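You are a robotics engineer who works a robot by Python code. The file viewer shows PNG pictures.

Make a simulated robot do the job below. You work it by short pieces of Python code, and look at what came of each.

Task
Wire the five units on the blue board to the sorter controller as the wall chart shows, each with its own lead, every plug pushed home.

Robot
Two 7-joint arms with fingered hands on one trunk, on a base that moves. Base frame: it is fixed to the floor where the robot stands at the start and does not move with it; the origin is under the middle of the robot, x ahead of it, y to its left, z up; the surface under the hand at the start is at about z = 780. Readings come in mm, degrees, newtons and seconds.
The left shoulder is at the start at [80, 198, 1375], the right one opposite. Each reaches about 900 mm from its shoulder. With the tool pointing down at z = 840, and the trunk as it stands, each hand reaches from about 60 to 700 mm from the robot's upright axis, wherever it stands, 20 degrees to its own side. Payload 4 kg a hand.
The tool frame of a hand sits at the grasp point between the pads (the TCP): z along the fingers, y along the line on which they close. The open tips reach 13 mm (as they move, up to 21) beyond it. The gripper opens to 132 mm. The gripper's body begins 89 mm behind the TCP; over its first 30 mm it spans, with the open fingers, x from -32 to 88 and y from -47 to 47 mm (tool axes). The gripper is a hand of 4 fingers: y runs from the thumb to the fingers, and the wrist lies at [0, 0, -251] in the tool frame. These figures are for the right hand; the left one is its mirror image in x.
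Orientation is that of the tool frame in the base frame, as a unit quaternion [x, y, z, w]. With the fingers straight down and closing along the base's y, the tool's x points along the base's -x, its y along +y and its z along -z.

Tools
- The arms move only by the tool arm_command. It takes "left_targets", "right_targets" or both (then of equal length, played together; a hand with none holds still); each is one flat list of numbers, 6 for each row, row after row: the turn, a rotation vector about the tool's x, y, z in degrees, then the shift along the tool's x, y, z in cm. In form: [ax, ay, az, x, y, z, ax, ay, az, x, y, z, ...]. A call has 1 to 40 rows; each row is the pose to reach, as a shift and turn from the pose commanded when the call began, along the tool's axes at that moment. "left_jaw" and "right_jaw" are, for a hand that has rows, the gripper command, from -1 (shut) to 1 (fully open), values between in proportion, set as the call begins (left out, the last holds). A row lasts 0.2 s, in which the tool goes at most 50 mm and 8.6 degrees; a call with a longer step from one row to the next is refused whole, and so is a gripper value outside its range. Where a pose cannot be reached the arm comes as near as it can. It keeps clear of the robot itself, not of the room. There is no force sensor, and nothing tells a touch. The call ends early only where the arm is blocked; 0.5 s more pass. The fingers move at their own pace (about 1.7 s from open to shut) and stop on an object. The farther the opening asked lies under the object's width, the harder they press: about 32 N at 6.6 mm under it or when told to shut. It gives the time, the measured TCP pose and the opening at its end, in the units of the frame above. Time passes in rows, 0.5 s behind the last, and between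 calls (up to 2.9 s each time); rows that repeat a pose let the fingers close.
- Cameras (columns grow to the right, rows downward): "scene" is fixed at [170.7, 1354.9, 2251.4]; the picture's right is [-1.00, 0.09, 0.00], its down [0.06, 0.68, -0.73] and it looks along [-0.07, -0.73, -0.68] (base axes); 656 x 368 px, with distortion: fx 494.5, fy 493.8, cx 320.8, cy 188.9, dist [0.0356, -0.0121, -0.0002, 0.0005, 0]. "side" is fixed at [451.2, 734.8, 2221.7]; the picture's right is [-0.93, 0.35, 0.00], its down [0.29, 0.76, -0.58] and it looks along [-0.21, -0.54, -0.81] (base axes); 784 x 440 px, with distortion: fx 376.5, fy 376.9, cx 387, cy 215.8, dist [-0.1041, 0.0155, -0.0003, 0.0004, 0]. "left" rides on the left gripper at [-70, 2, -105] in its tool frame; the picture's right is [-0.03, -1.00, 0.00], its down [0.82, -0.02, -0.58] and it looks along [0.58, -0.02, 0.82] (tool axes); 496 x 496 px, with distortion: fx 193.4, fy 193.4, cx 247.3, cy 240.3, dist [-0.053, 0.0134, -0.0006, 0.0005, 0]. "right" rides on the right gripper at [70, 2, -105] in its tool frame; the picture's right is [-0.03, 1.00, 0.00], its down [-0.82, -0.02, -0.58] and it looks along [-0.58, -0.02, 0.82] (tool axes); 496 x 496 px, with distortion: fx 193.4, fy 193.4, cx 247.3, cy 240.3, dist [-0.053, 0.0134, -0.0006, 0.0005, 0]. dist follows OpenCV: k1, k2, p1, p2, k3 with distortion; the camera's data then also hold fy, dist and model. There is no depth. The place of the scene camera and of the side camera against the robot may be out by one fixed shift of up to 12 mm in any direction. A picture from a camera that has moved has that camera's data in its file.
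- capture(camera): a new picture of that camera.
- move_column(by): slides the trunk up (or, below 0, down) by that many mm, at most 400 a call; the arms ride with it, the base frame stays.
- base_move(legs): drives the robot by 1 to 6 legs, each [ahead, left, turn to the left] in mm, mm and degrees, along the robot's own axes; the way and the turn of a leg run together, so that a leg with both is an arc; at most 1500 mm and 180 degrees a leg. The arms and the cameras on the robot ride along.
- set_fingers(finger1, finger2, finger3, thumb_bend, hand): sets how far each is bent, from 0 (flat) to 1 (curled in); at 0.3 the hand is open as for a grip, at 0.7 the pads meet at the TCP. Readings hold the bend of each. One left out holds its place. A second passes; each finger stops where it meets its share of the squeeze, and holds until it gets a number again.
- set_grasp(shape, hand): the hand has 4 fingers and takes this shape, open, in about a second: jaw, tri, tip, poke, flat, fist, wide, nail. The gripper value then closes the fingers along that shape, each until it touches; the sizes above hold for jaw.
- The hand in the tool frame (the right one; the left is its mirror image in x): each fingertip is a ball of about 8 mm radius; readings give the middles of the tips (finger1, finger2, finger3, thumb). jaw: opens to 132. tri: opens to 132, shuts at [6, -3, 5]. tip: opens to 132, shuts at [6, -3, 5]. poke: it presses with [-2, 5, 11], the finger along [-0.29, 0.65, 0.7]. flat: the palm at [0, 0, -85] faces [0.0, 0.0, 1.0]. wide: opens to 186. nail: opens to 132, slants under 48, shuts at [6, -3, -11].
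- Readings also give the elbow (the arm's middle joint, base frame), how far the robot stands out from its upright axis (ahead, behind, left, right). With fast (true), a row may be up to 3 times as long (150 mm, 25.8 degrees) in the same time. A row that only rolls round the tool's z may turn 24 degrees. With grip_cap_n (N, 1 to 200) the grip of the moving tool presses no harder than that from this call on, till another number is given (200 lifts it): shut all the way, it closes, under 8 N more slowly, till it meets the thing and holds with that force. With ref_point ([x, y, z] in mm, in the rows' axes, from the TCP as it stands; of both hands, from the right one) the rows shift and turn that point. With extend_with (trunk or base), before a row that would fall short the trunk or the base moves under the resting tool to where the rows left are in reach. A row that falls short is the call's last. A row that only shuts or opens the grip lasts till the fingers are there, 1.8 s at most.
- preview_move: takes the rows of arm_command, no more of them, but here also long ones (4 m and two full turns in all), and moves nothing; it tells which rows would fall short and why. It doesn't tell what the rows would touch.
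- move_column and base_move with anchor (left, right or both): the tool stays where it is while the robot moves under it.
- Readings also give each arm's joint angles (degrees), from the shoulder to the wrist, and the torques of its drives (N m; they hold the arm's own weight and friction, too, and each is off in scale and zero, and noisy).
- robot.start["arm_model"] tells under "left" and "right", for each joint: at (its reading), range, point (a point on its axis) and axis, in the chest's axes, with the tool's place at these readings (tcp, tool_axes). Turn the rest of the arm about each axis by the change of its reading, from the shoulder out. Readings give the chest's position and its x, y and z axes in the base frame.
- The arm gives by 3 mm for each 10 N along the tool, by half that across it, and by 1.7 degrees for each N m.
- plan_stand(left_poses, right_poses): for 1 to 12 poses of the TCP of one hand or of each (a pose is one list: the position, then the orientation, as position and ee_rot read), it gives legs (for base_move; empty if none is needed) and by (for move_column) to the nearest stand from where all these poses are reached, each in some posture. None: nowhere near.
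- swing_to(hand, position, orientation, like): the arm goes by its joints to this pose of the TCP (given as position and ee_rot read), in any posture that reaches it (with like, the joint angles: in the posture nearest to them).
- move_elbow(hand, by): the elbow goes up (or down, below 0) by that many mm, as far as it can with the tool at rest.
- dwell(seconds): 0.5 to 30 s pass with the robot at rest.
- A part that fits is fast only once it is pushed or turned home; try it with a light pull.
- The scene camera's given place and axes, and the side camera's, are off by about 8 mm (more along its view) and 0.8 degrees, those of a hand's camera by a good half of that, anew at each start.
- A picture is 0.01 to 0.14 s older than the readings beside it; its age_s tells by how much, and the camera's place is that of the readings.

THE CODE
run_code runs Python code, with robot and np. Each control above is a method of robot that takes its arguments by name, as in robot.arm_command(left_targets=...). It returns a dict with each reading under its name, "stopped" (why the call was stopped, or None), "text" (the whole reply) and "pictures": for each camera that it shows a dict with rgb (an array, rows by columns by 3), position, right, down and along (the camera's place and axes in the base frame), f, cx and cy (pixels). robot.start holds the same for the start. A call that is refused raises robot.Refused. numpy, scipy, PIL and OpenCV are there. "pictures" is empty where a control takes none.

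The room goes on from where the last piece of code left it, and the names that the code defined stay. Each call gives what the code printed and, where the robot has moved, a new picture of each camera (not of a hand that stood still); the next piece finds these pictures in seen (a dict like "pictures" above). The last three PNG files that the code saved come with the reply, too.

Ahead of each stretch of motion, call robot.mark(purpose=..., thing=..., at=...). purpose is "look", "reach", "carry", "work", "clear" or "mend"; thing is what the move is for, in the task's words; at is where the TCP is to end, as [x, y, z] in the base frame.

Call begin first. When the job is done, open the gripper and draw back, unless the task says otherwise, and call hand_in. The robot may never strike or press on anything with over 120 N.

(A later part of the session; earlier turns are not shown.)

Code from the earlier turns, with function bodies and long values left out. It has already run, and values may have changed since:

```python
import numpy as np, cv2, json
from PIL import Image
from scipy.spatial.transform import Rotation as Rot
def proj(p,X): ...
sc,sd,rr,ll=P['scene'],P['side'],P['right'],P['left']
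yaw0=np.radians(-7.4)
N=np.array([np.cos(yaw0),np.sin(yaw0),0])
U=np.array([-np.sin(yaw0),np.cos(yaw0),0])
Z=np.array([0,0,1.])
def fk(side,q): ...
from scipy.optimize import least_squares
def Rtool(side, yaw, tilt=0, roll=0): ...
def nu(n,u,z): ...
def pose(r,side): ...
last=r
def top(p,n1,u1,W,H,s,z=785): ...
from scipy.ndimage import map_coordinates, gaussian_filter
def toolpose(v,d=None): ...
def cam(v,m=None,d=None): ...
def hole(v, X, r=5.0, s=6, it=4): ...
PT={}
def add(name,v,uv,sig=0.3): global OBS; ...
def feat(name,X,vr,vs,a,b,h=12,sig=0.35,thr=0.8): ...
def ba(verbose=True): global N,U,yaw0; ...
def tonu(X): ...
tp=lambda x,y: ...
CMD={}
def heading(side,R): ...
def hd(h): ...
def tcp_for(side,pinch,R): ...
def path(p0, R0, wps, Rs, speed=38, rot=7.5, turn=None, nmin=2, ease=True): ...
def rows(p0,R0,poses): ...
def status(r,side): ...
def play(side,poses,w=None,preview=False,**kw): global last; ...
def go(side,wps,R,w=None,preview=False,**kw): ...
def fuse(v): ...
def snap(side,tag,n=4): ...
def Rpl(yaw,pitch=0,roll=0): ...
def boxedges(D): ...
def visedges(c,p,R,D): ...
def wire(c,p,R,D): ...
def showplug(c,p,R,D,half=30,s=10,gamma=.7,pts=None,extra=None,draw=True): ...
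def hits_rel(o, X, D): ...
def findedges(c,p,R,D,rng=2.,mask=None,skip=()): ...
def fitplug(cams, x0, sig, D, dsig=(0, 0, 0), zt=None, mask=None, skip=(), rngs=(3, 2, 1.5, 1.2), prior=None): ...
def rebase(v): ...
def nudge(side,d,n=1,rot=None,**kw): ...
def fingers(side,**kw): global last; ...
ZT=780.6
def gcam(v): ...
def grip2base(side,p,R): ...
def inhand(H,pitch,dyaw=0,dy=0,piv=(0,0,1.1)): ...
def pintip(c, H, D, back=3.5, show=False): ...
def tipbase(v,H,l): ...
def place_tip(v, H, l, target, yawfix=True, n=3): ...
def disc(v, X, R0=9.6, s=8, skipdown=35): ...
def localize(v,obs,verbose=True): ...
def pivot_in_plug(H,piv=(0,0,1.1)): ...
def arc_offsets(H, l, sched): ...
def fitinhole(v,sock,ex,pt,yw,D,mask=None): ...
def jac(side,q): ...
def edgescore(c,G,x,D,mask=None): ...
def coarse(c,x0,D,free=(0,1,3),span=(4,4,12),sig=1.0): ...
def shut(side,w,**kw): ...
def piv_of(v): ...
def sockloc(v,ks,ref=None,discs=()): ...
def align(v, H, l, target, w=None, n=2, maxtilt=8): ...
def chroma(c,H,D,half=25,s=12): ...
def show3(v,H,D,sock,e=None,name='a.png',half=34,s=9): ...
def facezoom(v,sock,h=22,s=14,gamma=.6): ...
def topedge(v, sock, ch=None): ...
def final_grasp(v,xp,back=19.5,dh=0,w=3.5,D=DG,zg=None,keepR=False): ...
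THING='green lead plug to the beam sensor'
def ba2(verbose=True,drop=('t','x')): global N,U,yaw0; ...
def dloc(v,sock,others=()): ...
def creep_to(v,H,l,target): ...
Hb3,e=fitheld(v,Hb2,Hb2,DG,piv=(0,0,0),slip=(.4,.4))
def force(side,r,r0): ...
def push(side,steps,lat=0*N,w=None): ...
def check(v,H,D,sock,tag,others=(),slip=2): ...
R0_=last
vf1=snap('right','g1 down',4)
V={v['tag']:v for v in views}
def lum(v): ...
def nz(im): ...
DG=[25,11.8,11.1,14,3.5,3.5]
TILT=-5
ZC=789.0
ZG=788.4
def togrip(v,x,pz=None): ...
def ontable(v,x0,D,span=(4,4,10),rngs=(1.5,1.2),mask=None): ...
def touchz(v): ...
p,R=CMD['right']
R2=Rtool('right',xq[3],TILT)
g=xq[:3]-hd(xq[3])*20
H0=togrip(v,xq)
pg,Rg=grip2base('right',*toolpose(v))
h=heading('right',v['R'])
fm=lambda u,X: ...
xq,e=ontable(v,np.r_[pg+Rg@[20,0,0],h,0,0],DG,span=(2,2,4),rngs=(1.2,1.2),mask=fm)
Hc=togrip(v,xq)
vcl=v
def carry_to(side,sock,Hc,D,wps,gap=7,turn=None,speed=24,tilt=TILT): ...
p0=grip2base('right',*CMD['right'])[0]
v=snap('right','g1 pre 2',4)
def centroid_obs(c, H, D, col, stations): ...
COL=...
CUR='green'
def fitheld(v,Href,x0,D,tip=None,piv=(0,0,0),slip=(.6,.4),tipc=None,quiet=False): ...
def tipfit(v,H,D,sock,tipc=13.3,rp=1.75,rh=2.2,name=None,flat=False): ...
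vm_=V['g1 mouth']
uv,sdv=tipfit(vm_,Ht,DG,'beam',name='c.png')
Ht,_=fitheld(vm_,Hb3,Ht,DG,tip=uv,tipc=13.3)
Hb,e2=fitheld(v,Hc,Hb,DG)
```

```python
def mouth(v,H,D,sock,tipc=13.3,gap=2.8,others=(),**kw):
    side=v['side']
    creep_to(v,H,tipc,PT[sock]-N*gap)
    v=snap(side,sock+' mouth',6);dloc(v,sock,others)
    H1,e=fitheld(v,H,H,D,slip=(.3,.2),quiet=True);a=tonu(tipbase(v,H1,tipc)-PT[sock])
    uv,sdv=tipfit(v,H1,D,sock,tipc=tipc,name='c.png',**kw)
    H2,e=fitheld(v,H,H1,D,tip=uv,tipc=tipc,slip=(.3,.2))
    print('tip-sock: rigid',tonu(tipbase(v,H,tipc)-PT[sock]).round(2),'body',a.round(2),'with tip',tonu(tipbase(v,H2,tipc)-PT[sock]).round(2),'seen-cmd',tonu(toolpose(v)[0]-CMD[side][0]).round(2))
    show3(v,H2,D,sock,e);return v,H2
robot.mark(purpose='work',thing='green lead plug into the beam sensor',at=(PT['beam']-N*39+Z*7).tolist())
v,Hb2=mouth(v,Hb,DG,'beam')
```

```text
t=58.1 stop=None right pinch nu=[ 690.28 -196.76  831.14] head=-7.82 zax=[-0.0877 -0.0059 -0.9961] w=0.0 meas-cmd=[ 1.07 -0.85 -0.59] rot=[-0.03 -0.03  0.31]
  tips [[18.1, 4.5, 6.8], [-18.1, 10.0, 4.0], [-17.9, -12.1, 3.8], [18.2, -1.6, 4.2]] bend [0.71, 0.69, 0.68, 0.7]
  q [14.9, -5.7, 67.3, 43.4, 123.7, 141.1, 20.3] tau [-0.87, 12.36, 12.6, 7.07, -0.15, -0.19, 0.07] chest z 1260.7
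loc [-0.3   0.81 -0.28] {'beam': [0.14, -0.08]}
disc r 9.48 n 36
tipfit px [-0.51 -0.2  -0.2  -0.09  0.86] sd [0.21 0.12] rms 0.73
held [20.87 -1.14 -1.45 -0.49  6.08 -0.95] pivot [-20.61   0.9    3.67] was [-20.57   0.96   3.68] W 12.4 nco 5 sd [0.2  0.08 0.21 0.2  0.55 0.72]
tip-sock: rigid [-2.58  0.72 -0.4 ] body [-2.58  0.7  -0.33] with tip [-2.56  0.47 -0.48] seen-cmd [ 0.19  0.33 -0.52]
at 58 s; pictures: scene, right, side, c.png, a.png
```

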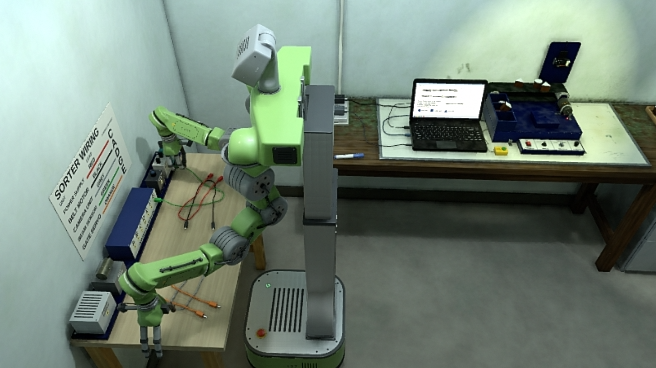

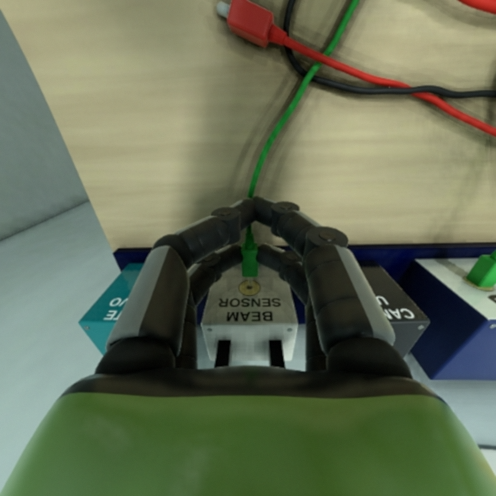

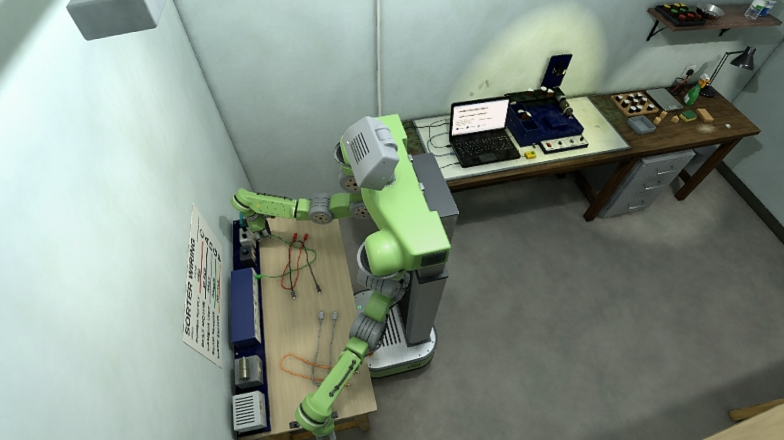

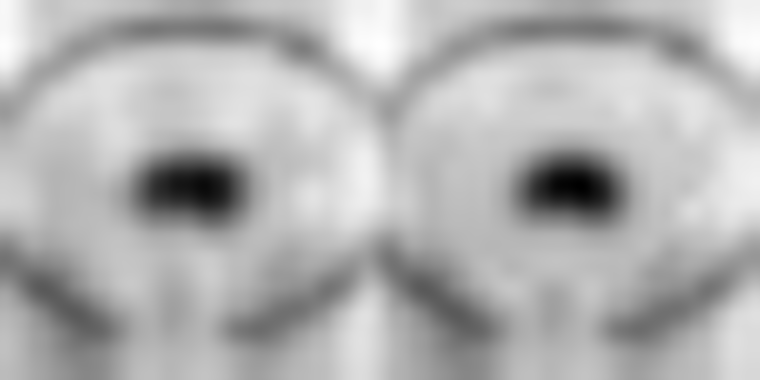

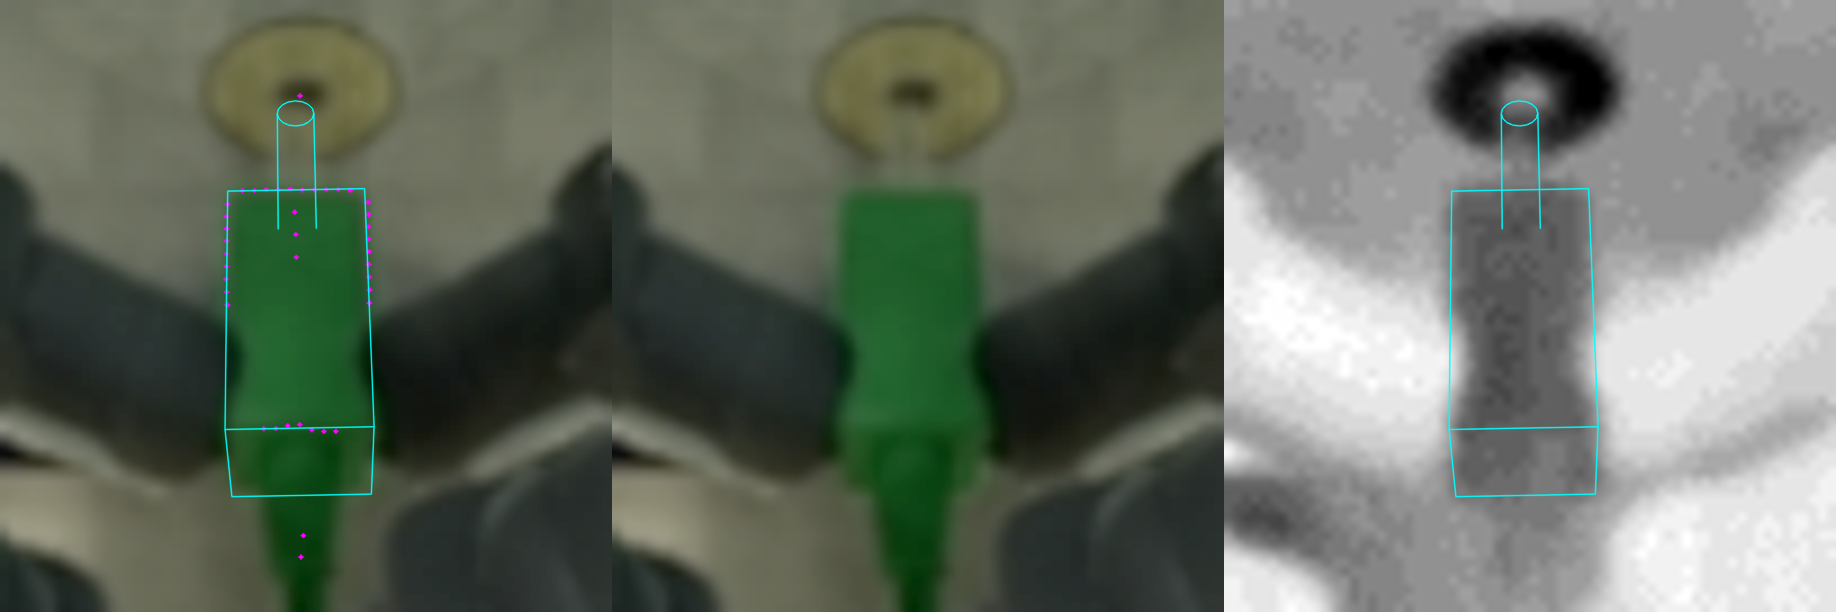

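```python
def check(v,H,D,sock,tag,others=(),slip=1.5):
    v=snap(v['side'],tag,4);dloc(v,sock,others)
    H2,e=fitheld(v,H,H,D,slip=(slip,.4))
    print(tag,'face-sock',tonu(tipbase(v,H2,0)-PT[sock]).round(2),'rigid',tonu(tipbase(v,H,0)-PT[sock]).round(2),'seen-cmd',tonu(toolpose(v)[0]-CMD[v['side']][0]).round(2),'F',force(v['side'],last,R0_),'edge',round(topedge(v,sock),1))
    return v,H2,e
R0_=last;CMD['right']=toolpose(v)
r=push('right',(1.5,4,7.5),-U*.4+Z*.1)
v,Hb3,e=check(v,Hb2,DG,'beam','in 2')
show3(v,Hb2,DG,'beam',e)
```

```text
t=59.0 stop=None right pinch nu=[ 695.93 -197.5   831.54] head=-7.82 zax=[-0.0877 -0.0059 -0.9961] w=0.0 meas-cmd=[-0.97 -1.53  0.23] rot=[-0.01  0.1  -0.12]
  tips [[18.1, 4.5, 6.8], [-18.1, 10.0, 4.0], [-17.9, -12.1, 3.8], [18.2, -1.6, 4.2]] bend [0.71, 0.69, 0.68, 0.7]
  q [14.8, -3.6, 65.8, 42.4, 124.0, 140.6, 20.7] tau [-1.08, 13.22, 13.62, 7.48, -0.1, -0.42, 0.08] chest z 1260.7
loc [-0.1   0.76 -0.08] {'beam': [0.13, -0.02]}
disc r 9.56 n 36
held [20.72 -0.85 -1.28  0.22  6.64 -0.71] pivot [-20.43   0.88   3.67] was [-20.61   0.9    3.67] W 12.4 nco 5 sd [0.35 0.14 0.39 0.33 0.89 0.96]
in 2 face-sock [-9.82  0.   -0.4 ] rigid [-9.68 -0.29 -0.58] seen-cmd [-1.33 -0.42  0.06] F [ 1.9 -0.3  0.5] edge -6.7
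at 59 s; pictures: scene, right, side, a.png
```

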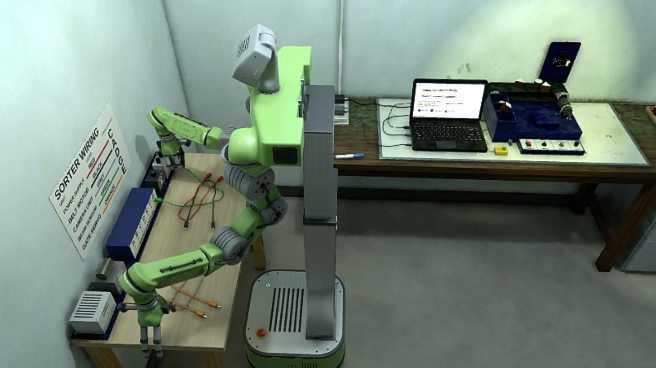

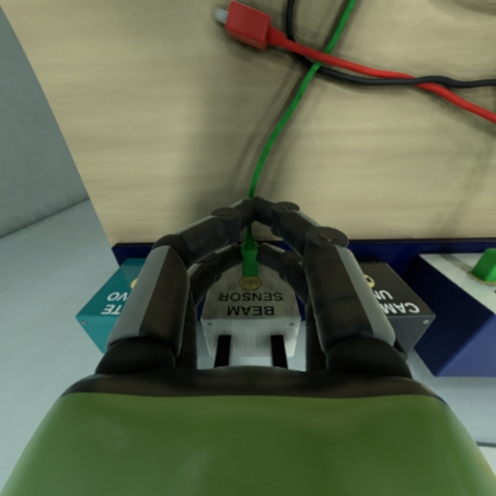

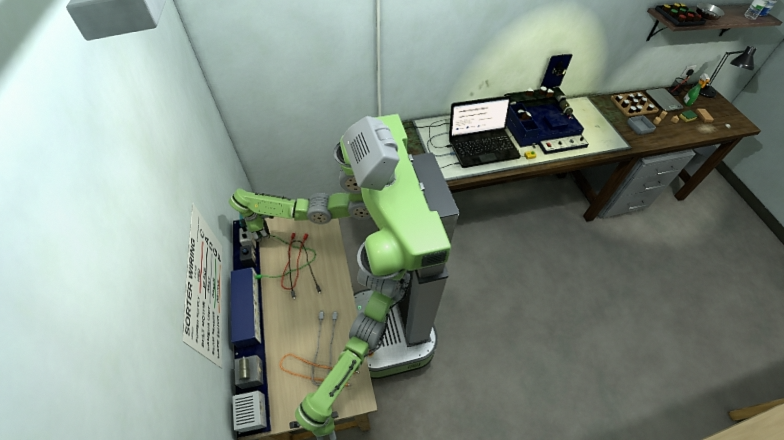

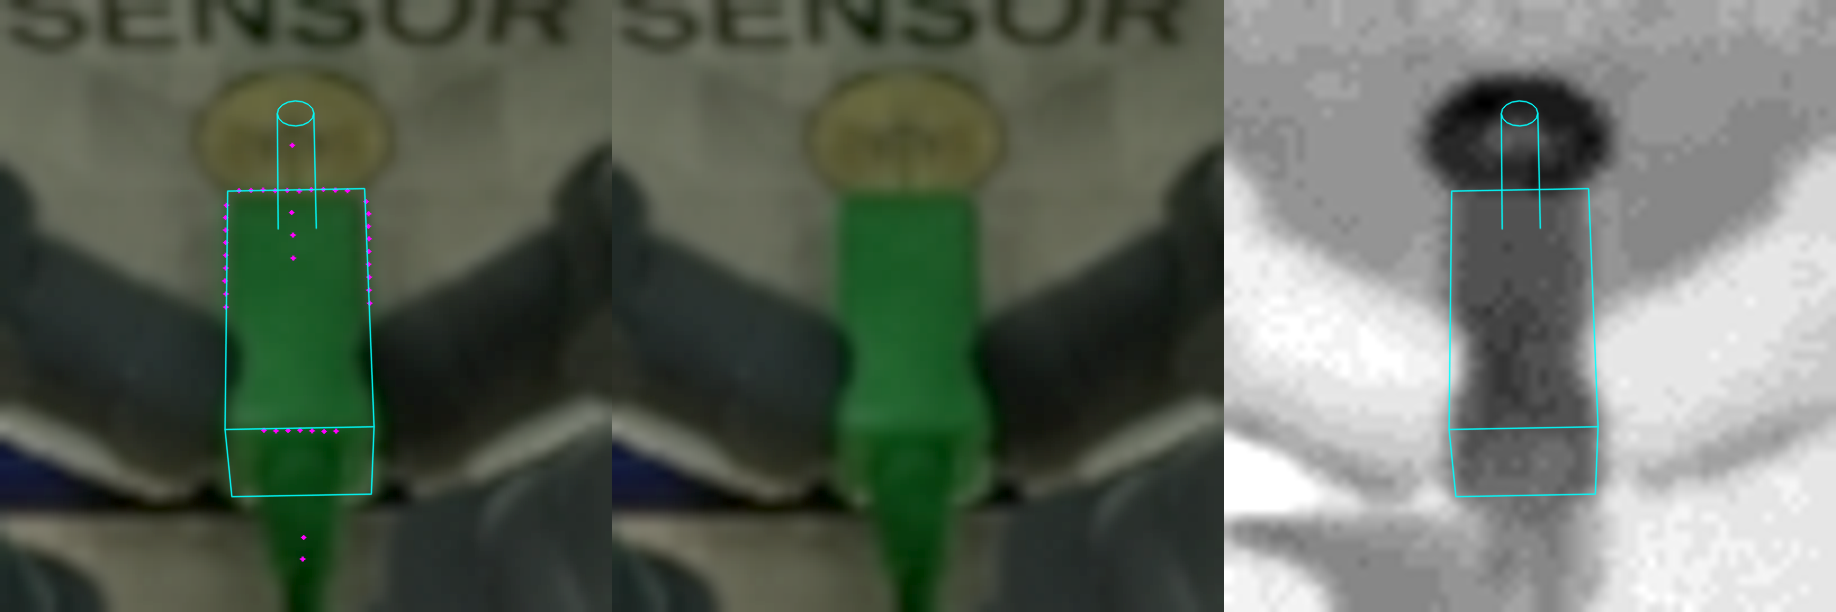

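```python
def home(v,H,D,sock,over=8,others=()):
    side=v['side'];rem=-(tipbase(v,H,0)-PT[sock])@N-(CMD[side][0]-toolpose(v)[0])@N
    push(side,(rem*.45,rem,rem+over*.6,rem+over))
    v,H2,e=check(v,H,D,sock,'home',others);return v,H2
def pull(v,H,D,sock,others=(),back=3.0):
    side=v['side'];df=(CMD[side][0]-toolpose(v)[0])@N
    push(side,(-df*.6,-df-back))
    v,H2,e=check(v,H,D,sock,'pull',others);return v,H2
vh_,Hb4=home(v,Hb3,DG,'beam')
ok=(tipbase(vh_,Hb4,0)-PT['beam'])@N>-1.2
if ok:
    vp_,Hb5=pull(vh_,Hb4,DG,'beam',back=3.5)
    Image.fromarray(np.hstack([facezoom(w_,'beam') for w_ in (vh_,vp_)])).save('b.png')
show3(vh_,Hb3,DG,'beam')
```

```text
t=60.4 stop=None right pinch nu=[ 706.82 -195.28  831.3 ] head=-7.81 zax=[-0.0899 -0.0021 -0.9959] w=0.0 meas-cmd=[-6.56  0.67  0.03] rot=[ 0.21  0.23 -0.13]
  tips [[18.1, 4.5, 6.8], [-18.1, 10.0, 4.0], [-17.9, -12.1, 3.8], [18.2, -1.6, 4.2]] bend [0.71, 0.69, 0.68, 0.7]
  q [14.3, 0.8, 63.3, 39.1, 125.4, 138.8, 22.8] tau [-3.31, 20.15, 15.7, 10.18, 1.3, -1.56, 0.07] chest z 1261.0
loc [-0.6   0.07 -0.47] {'beam': [0.01, -0.14]}
disc r 9.63 n 36
held [20.7  -1.02 -0.22  0.09  9.57 -0.74] pivot [-20.38   1.01   3.67] was [-20.43   0.88   3.67] W 12.3 nco 5 sd [0.39 0.15 0.9  0.34 2.37 0.99]
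home face-sock [1.41 0.22 0.15] rigid [ 1.33  0.39 -0.9 ] seen-cmd [-6.62  0.   -0.23] F [19.4  1.  -2.7] edge -7.3
t=61.1 stop=None right pinch nu=[ 707.38 -196.04  831.45] head=-7.82 zax=[-0.0817 -0.0055 -0.9966] w=0.0 meas-cmd=[ 4.06 -0.07  0.03] rot=[ 0.01 -0.24 -0.12]
  tips [[18.1, 4.5, 6.8], [-18.1, 10.0, 4.0], [-17.9, -12.1, 3.8], [18.2, -1.6, 4.2]] bend [0.71, 0.69, 0.68, 0.7]
  q [14.5, -1.5, 65.0, 40.6, 125.3, 139.1, 22.4] tau [-1.5, 12.21, 12.75, 7.03, 0.23, 0.57, -0.01] chest z 1261.0
loc [-0.83  0.07 -0.64] {'beam': [0.02, -0.18]}
disc r 9.61 n 36
held [20.8  -1.13 -1.42  0.01  6.18 -0.7 ] pivot [-20.52   1.09   3.66] was [-20.38   1.01   3.67] W 12.4 nco 5 sd [0.38 0.14 0.51 0.33 1.27 0.98]
pull face-sock [ 0.61  0.21 -0.84] rigid [0.62 0.32 0.36] seen-cmd [ 2.64  0.1  -0.33] F [-3.2  2.4  2.6] edge 5.3
at 61 s; pictures: scene, right, side, b.png, a.png
```

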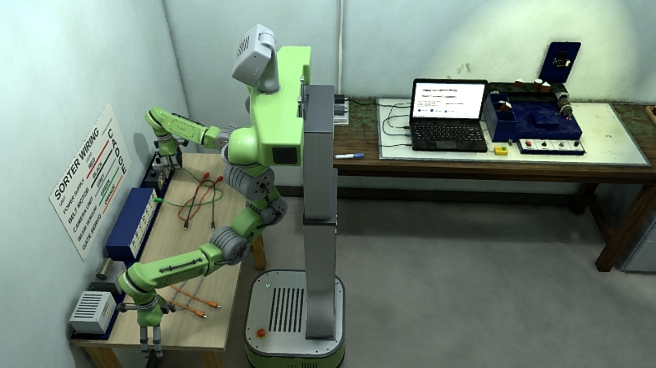

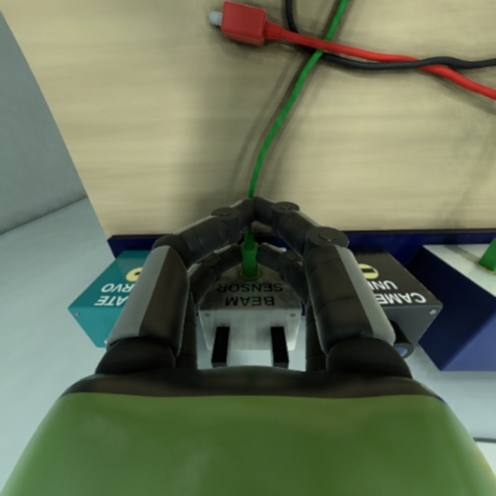

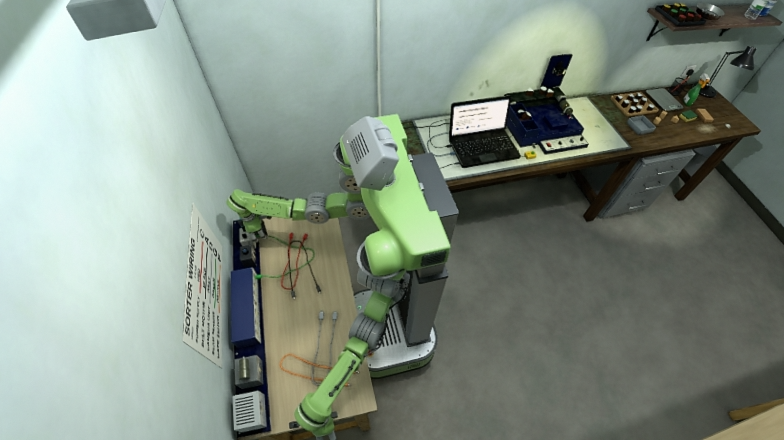

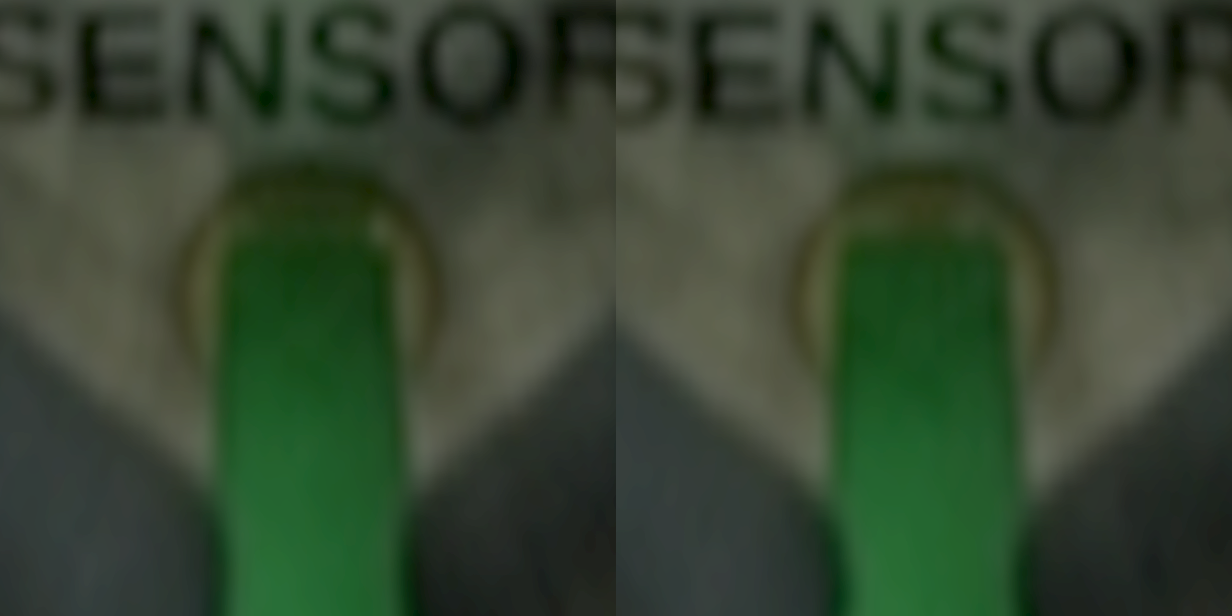

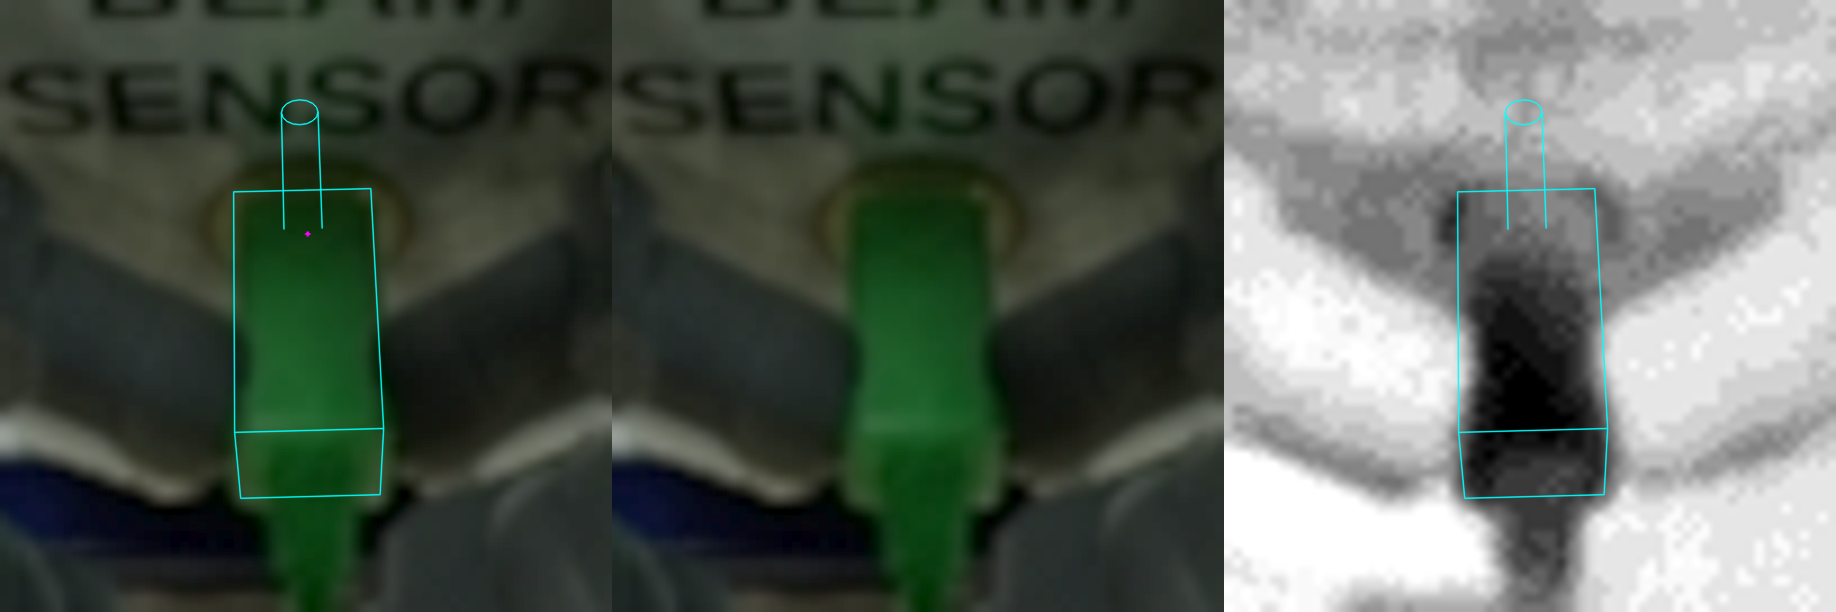

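```python
def release(side,w=22,fwd=3.5):
    p,R=CMD[side];play(side,[(p+N*fwd,R)]);return shut(side,w)
def retreat(side,wps,R,speed=28,w=None,up=24,turn=None):
    p,R0=CMD[side];a=path(p,R0,[p+Z*up-N*4],R0,speed=14,ease=False)
    b=path(a[-1][0],R0,[tcp_for(side,q,R) for q in wps],R,speed=speed,turn=turn)
    return a+b
R=Rtool('right',np.degrees(yaw0)+15);tg=nu(585,-190,905)
robot.mark(purpose='clear',thing='green lead plug in the beam sensor',at=tcp_for('right',tg,R).tolist())
r=release('right',24)
r=play('right',retreat('right',[nu(670,-195,885),tg],R))
vR=snap('right','over heap',4)
Image.fromarray(top(cam(vR),740,200,520,380,2.6,z=787)).save('a.png')
sd2=robot.capture(camera='side')['pictures']['side']
Image.fromarray(np.hstack([top(p_,740,560,900,400,1,z=787) for p_ in (sd,sd2)])).save('b.png')
```

```text
t=61.6 stop=None right pinch nu=[ 707.5  -196.24  831.64] head=-7.92 zax=[-0.082  -0.0015 -0.9966] w=0.0 meas-cmd=[ 0.69 -0.26  0.23] rot=[ 0.23 -0.22 -0.25]
  tips [[18.1, 4.5, 6.8], [-18.1, 10.0, 4.0], [-17.9, -12.1, 3.8], [18.2, -1.6, 4.2]] bend [0.71, 0.69, 0.68, 0.7]
  q [14.5, -0.8, 64.5, 40.2, 125.4, 139.0, 22.5] tau [-1.8, 14.31, 13.38, 7.15, 0.12, -0.12, 0.09] chest z 1261.1
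t=62.7 stop=None right pinch nu=[ 707.82 -195.53  831.44] head=-7.70 zax=[-0.0819 -0.0036 -0.9966] w=24.0 meas-cmd=[1.01 0.39 0.03] rot=[ 0.13 -0.23 -0.01]
  tips [[17.5, 19.9, 5.2], [-18.6, 20.5, 6.3], [-18.0, -20.6, 5.4], [18.1, -19.6, 5.3]] bend [0.63, 0.62, 0.62, 0.62]
  q [14.5, -0.7, 64.5, 40.2, 125.4, 139.0, 22.5] tau [-0.93, 12.5, 12.71, 6.96, -0.19, -0.14, 0.1] chest z 1261.1
t=65.0 stop=None right pinch nu=[ 585.79 -190.23  905.9 ] head=6.65 zax=[ 0.  0. -1.] w=24.1 meas-cmd=[ 0.74 -0.06  0.9 ] rot=[-0.    0.   -0.57]
  tips [[17.5, 19.9, 5.2], [-17.7, 19.7, 4.7], [-18.0, -20.6, 5.4], [18.1, -19.6, 5.3]] bend [0.63, 0.62, 0.62, 0.62]
  q [20.4, -42.6, 96.1, 62.1, 113.7, 155.4, -10.8] tau [-1.16, 6.29, 12.22, 6.72, -0.23, -0.09, 0.05] chest z 1255.9
at 65 s; pictures: scene, right, side, a.png, b.png
```

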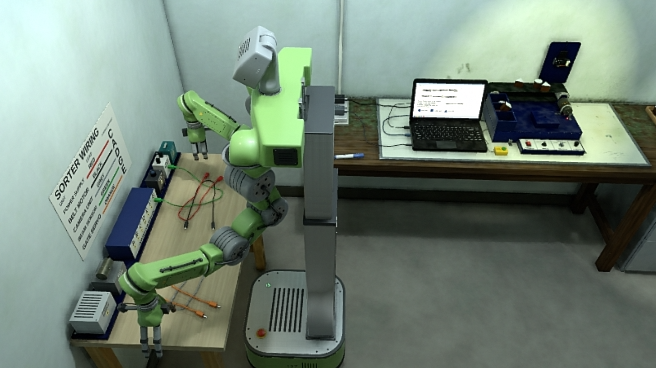

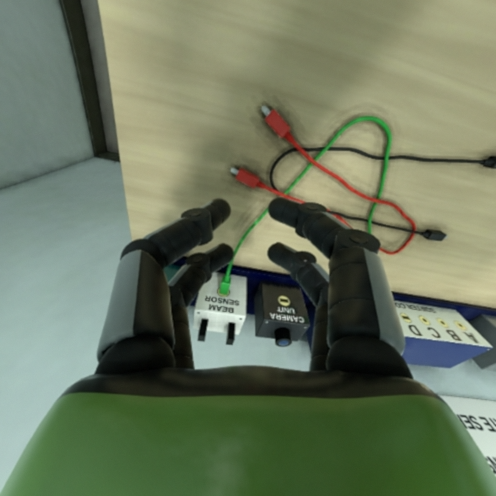

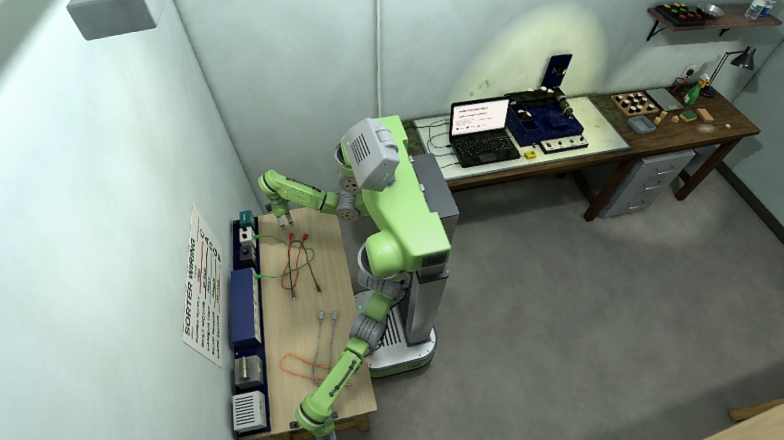

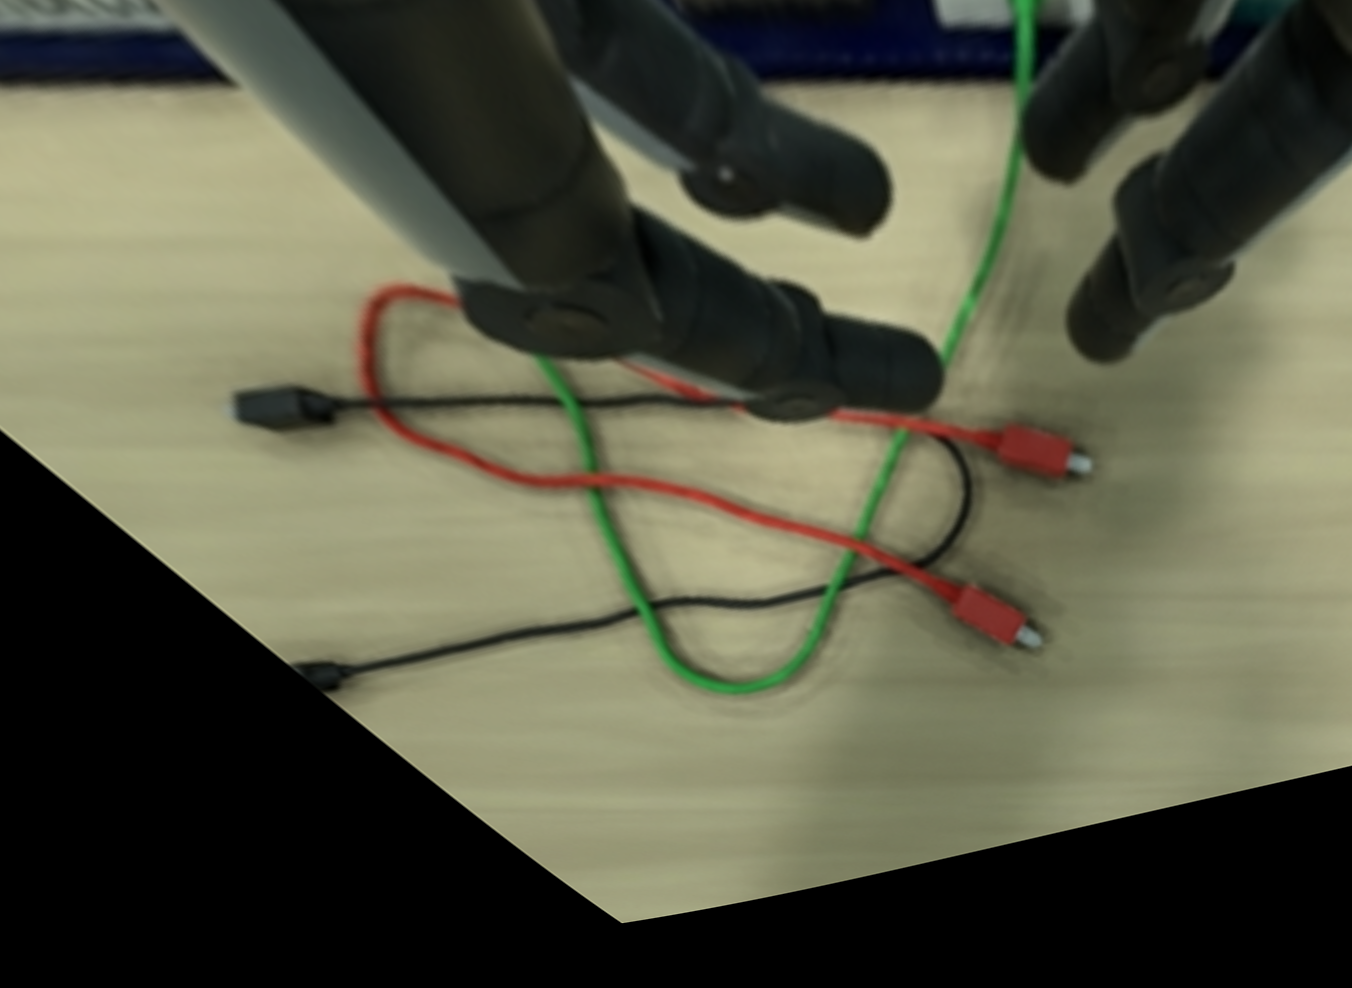

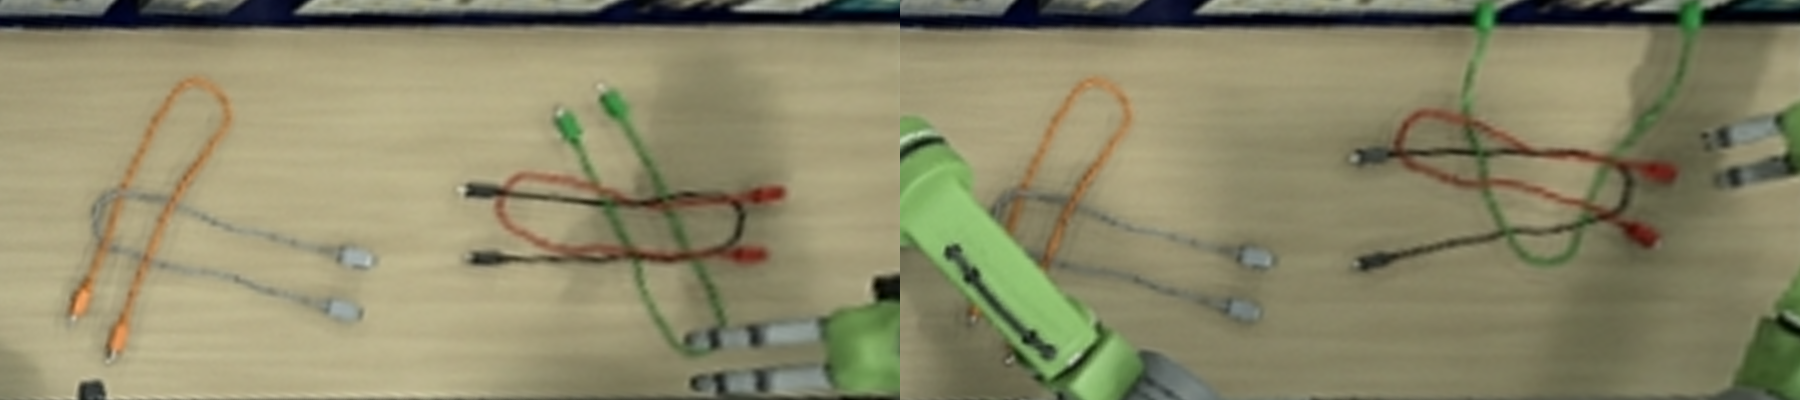

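```python
DK=[25,12.2,11.1,9.5,5.5,5.5]
xk1,e=ontable(vR,np.r_[nu(583,105,0),84,0,0],DK,span=(5,5,8));print(tonu(xk1[:3]).round(1),xk1[3:].round(1))
CMD['left']=pose(last,'left');print(heading('left',CMD['left'][1]))
R=Rtool('left',xk1[3],TILT);g=xk1[:3]-hd(xk1[3])*20;g[2]=ZG
wps=[nu(560,330,900),g+Z*75-hd(xk1[3])*0,g+Z*35]
pv=go('left',wps,R,preview=True,speed=40);print(pv['text'])
Rg_=go('left',[g],R,preview=True,speed=40);print(Rg_['text'])
```

```text
[582.3 103.2 786.2] [85.8 -0.2 -0.1]
172.77573634482005
left hand would fall short: row 7, 8, 9, 10, 11, 12, 13, 14, 15, 16, 17, 18, 19 (row 7: the arm would meet the robot's body; short by 37.0 mm and 5.0 degrees; another posture of the arm reaches the last pose; with extend_with the robot looks for a place from which the rows are in reach)
left fingertips at the last pose, as now bent (base frame): [[658.0, -37.0, 826.0], [661.0, -1.0, 823.0], [514.0, 10.0, 823.0], [511.0, -26.0, 826.0]]
every row is in reach
left fingertips at the last pose, as now bent (base frame): [[658.0, -37.0, 791.0], [661.0, -1.0, 788.0], [514.0, 10.0, 788.0], [511.0, -26.0, 791.0]]
at 65 s; pictures: scene, side
```

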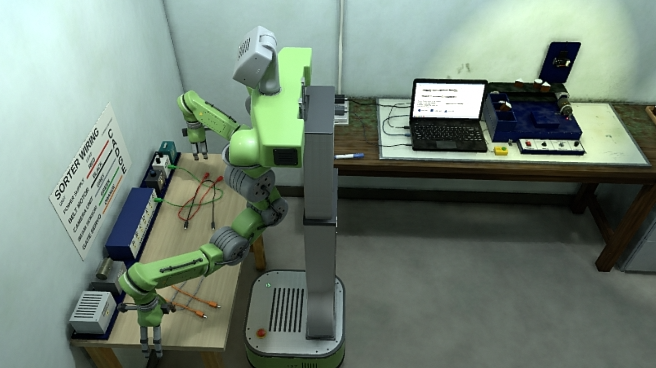

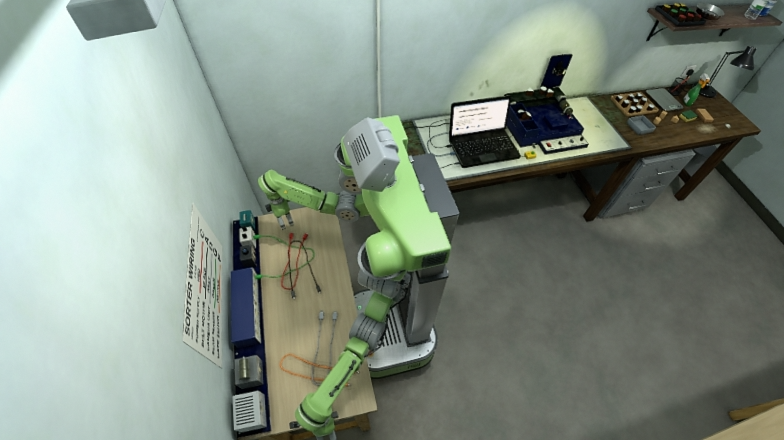

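```python
for wps in ([nu(600,380,865),g+Z*55,g+Z*35],[nu(600,400,850),g+Z*40+U*60,g+Z*35],[g+Z*35]):
    pv=go('left',wps,R,preview=True,speed=40);print(pv['text'].split('\n')[0])
```

```text
every row is in reach
every row is in reach
left hand would fall short: row 8, 9, 10, 11, 12, 13, 14, 15, 16, 17, 18, 19 (row 8: the arm would meet the robot's body; short by 6.0 mm and 1.0 degrees; another posture of the arm reaches the last pose; with extend_with the robot looks for a place from which the rows are in reach)
at 65 s; pictures: scene, side
```

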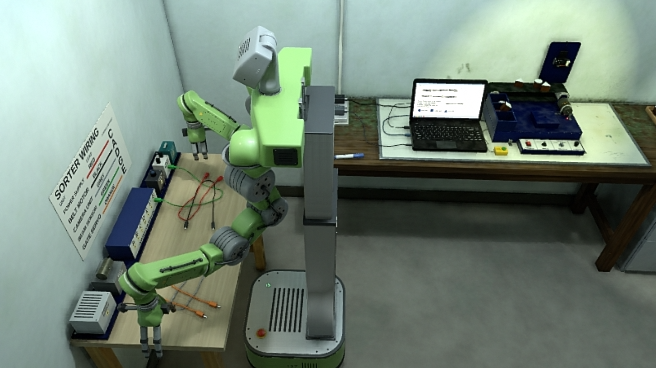

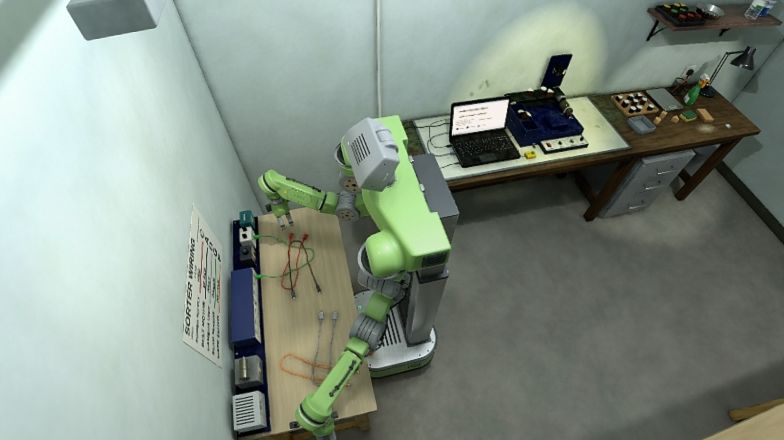

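```python
CUR='black'
robot.mark(purpose='reach',thing='black lead plug',at=tcp_for('left',g,R).tolist())
r=go('left',[nu(600,380,865),g+Z*55,g+Z*35],R,speed=40,w=24)
vL1=snap('left','over k1',4)
x,e=ontable(vL1,xk1,DK,span=(5,5,8));print(tonu(x[:3]).round(1),x[3:].round(1))
Image.fromarray(np.hstack([showplug(cam(vL1),x[:3],Rpl(*x[3:]),DK,50,7,pts=e),showplug(cam(vL1),xk1[:3],Rpl(*xk1[3:]),DK,50,7)])).save('a.png')
Image.fromarray(np.rot90(vL1['rgb'],2)).resize((1240,1240),Image.LANCZOS).save('b.png')
```

```text
t=69.8 stop=None left pinch nu=[581.61  82.89 822.69] head=85.79 zax=[ 0.0027 -0.0849 -0.9964] w=24.1 meas-cmd=[-1.89 -0.33 -0.75] rot=[0.12 0.15 0.02]
  tips [[-17.8, 20.6, 4.9], [17.7, 20.0, 5.1], [17.7, -20.0, 4.6], [-18.1, -20.6, 5.2]] bend [0.63, 0.63, 0.63, 0.62]
  q [-34.7, -10.4, 50.8, 73.1, 127.7, 143.2, 162.9] tau [-0.26, 8.83, 11.43, 6.13, -0.1, 0.18, 0.0] chest z 1260.0
[583.1 103.  786.2] [87.2 -0.2 -0.1]
at 70 s; pictures: scene, left, side, a.png, b.png
```

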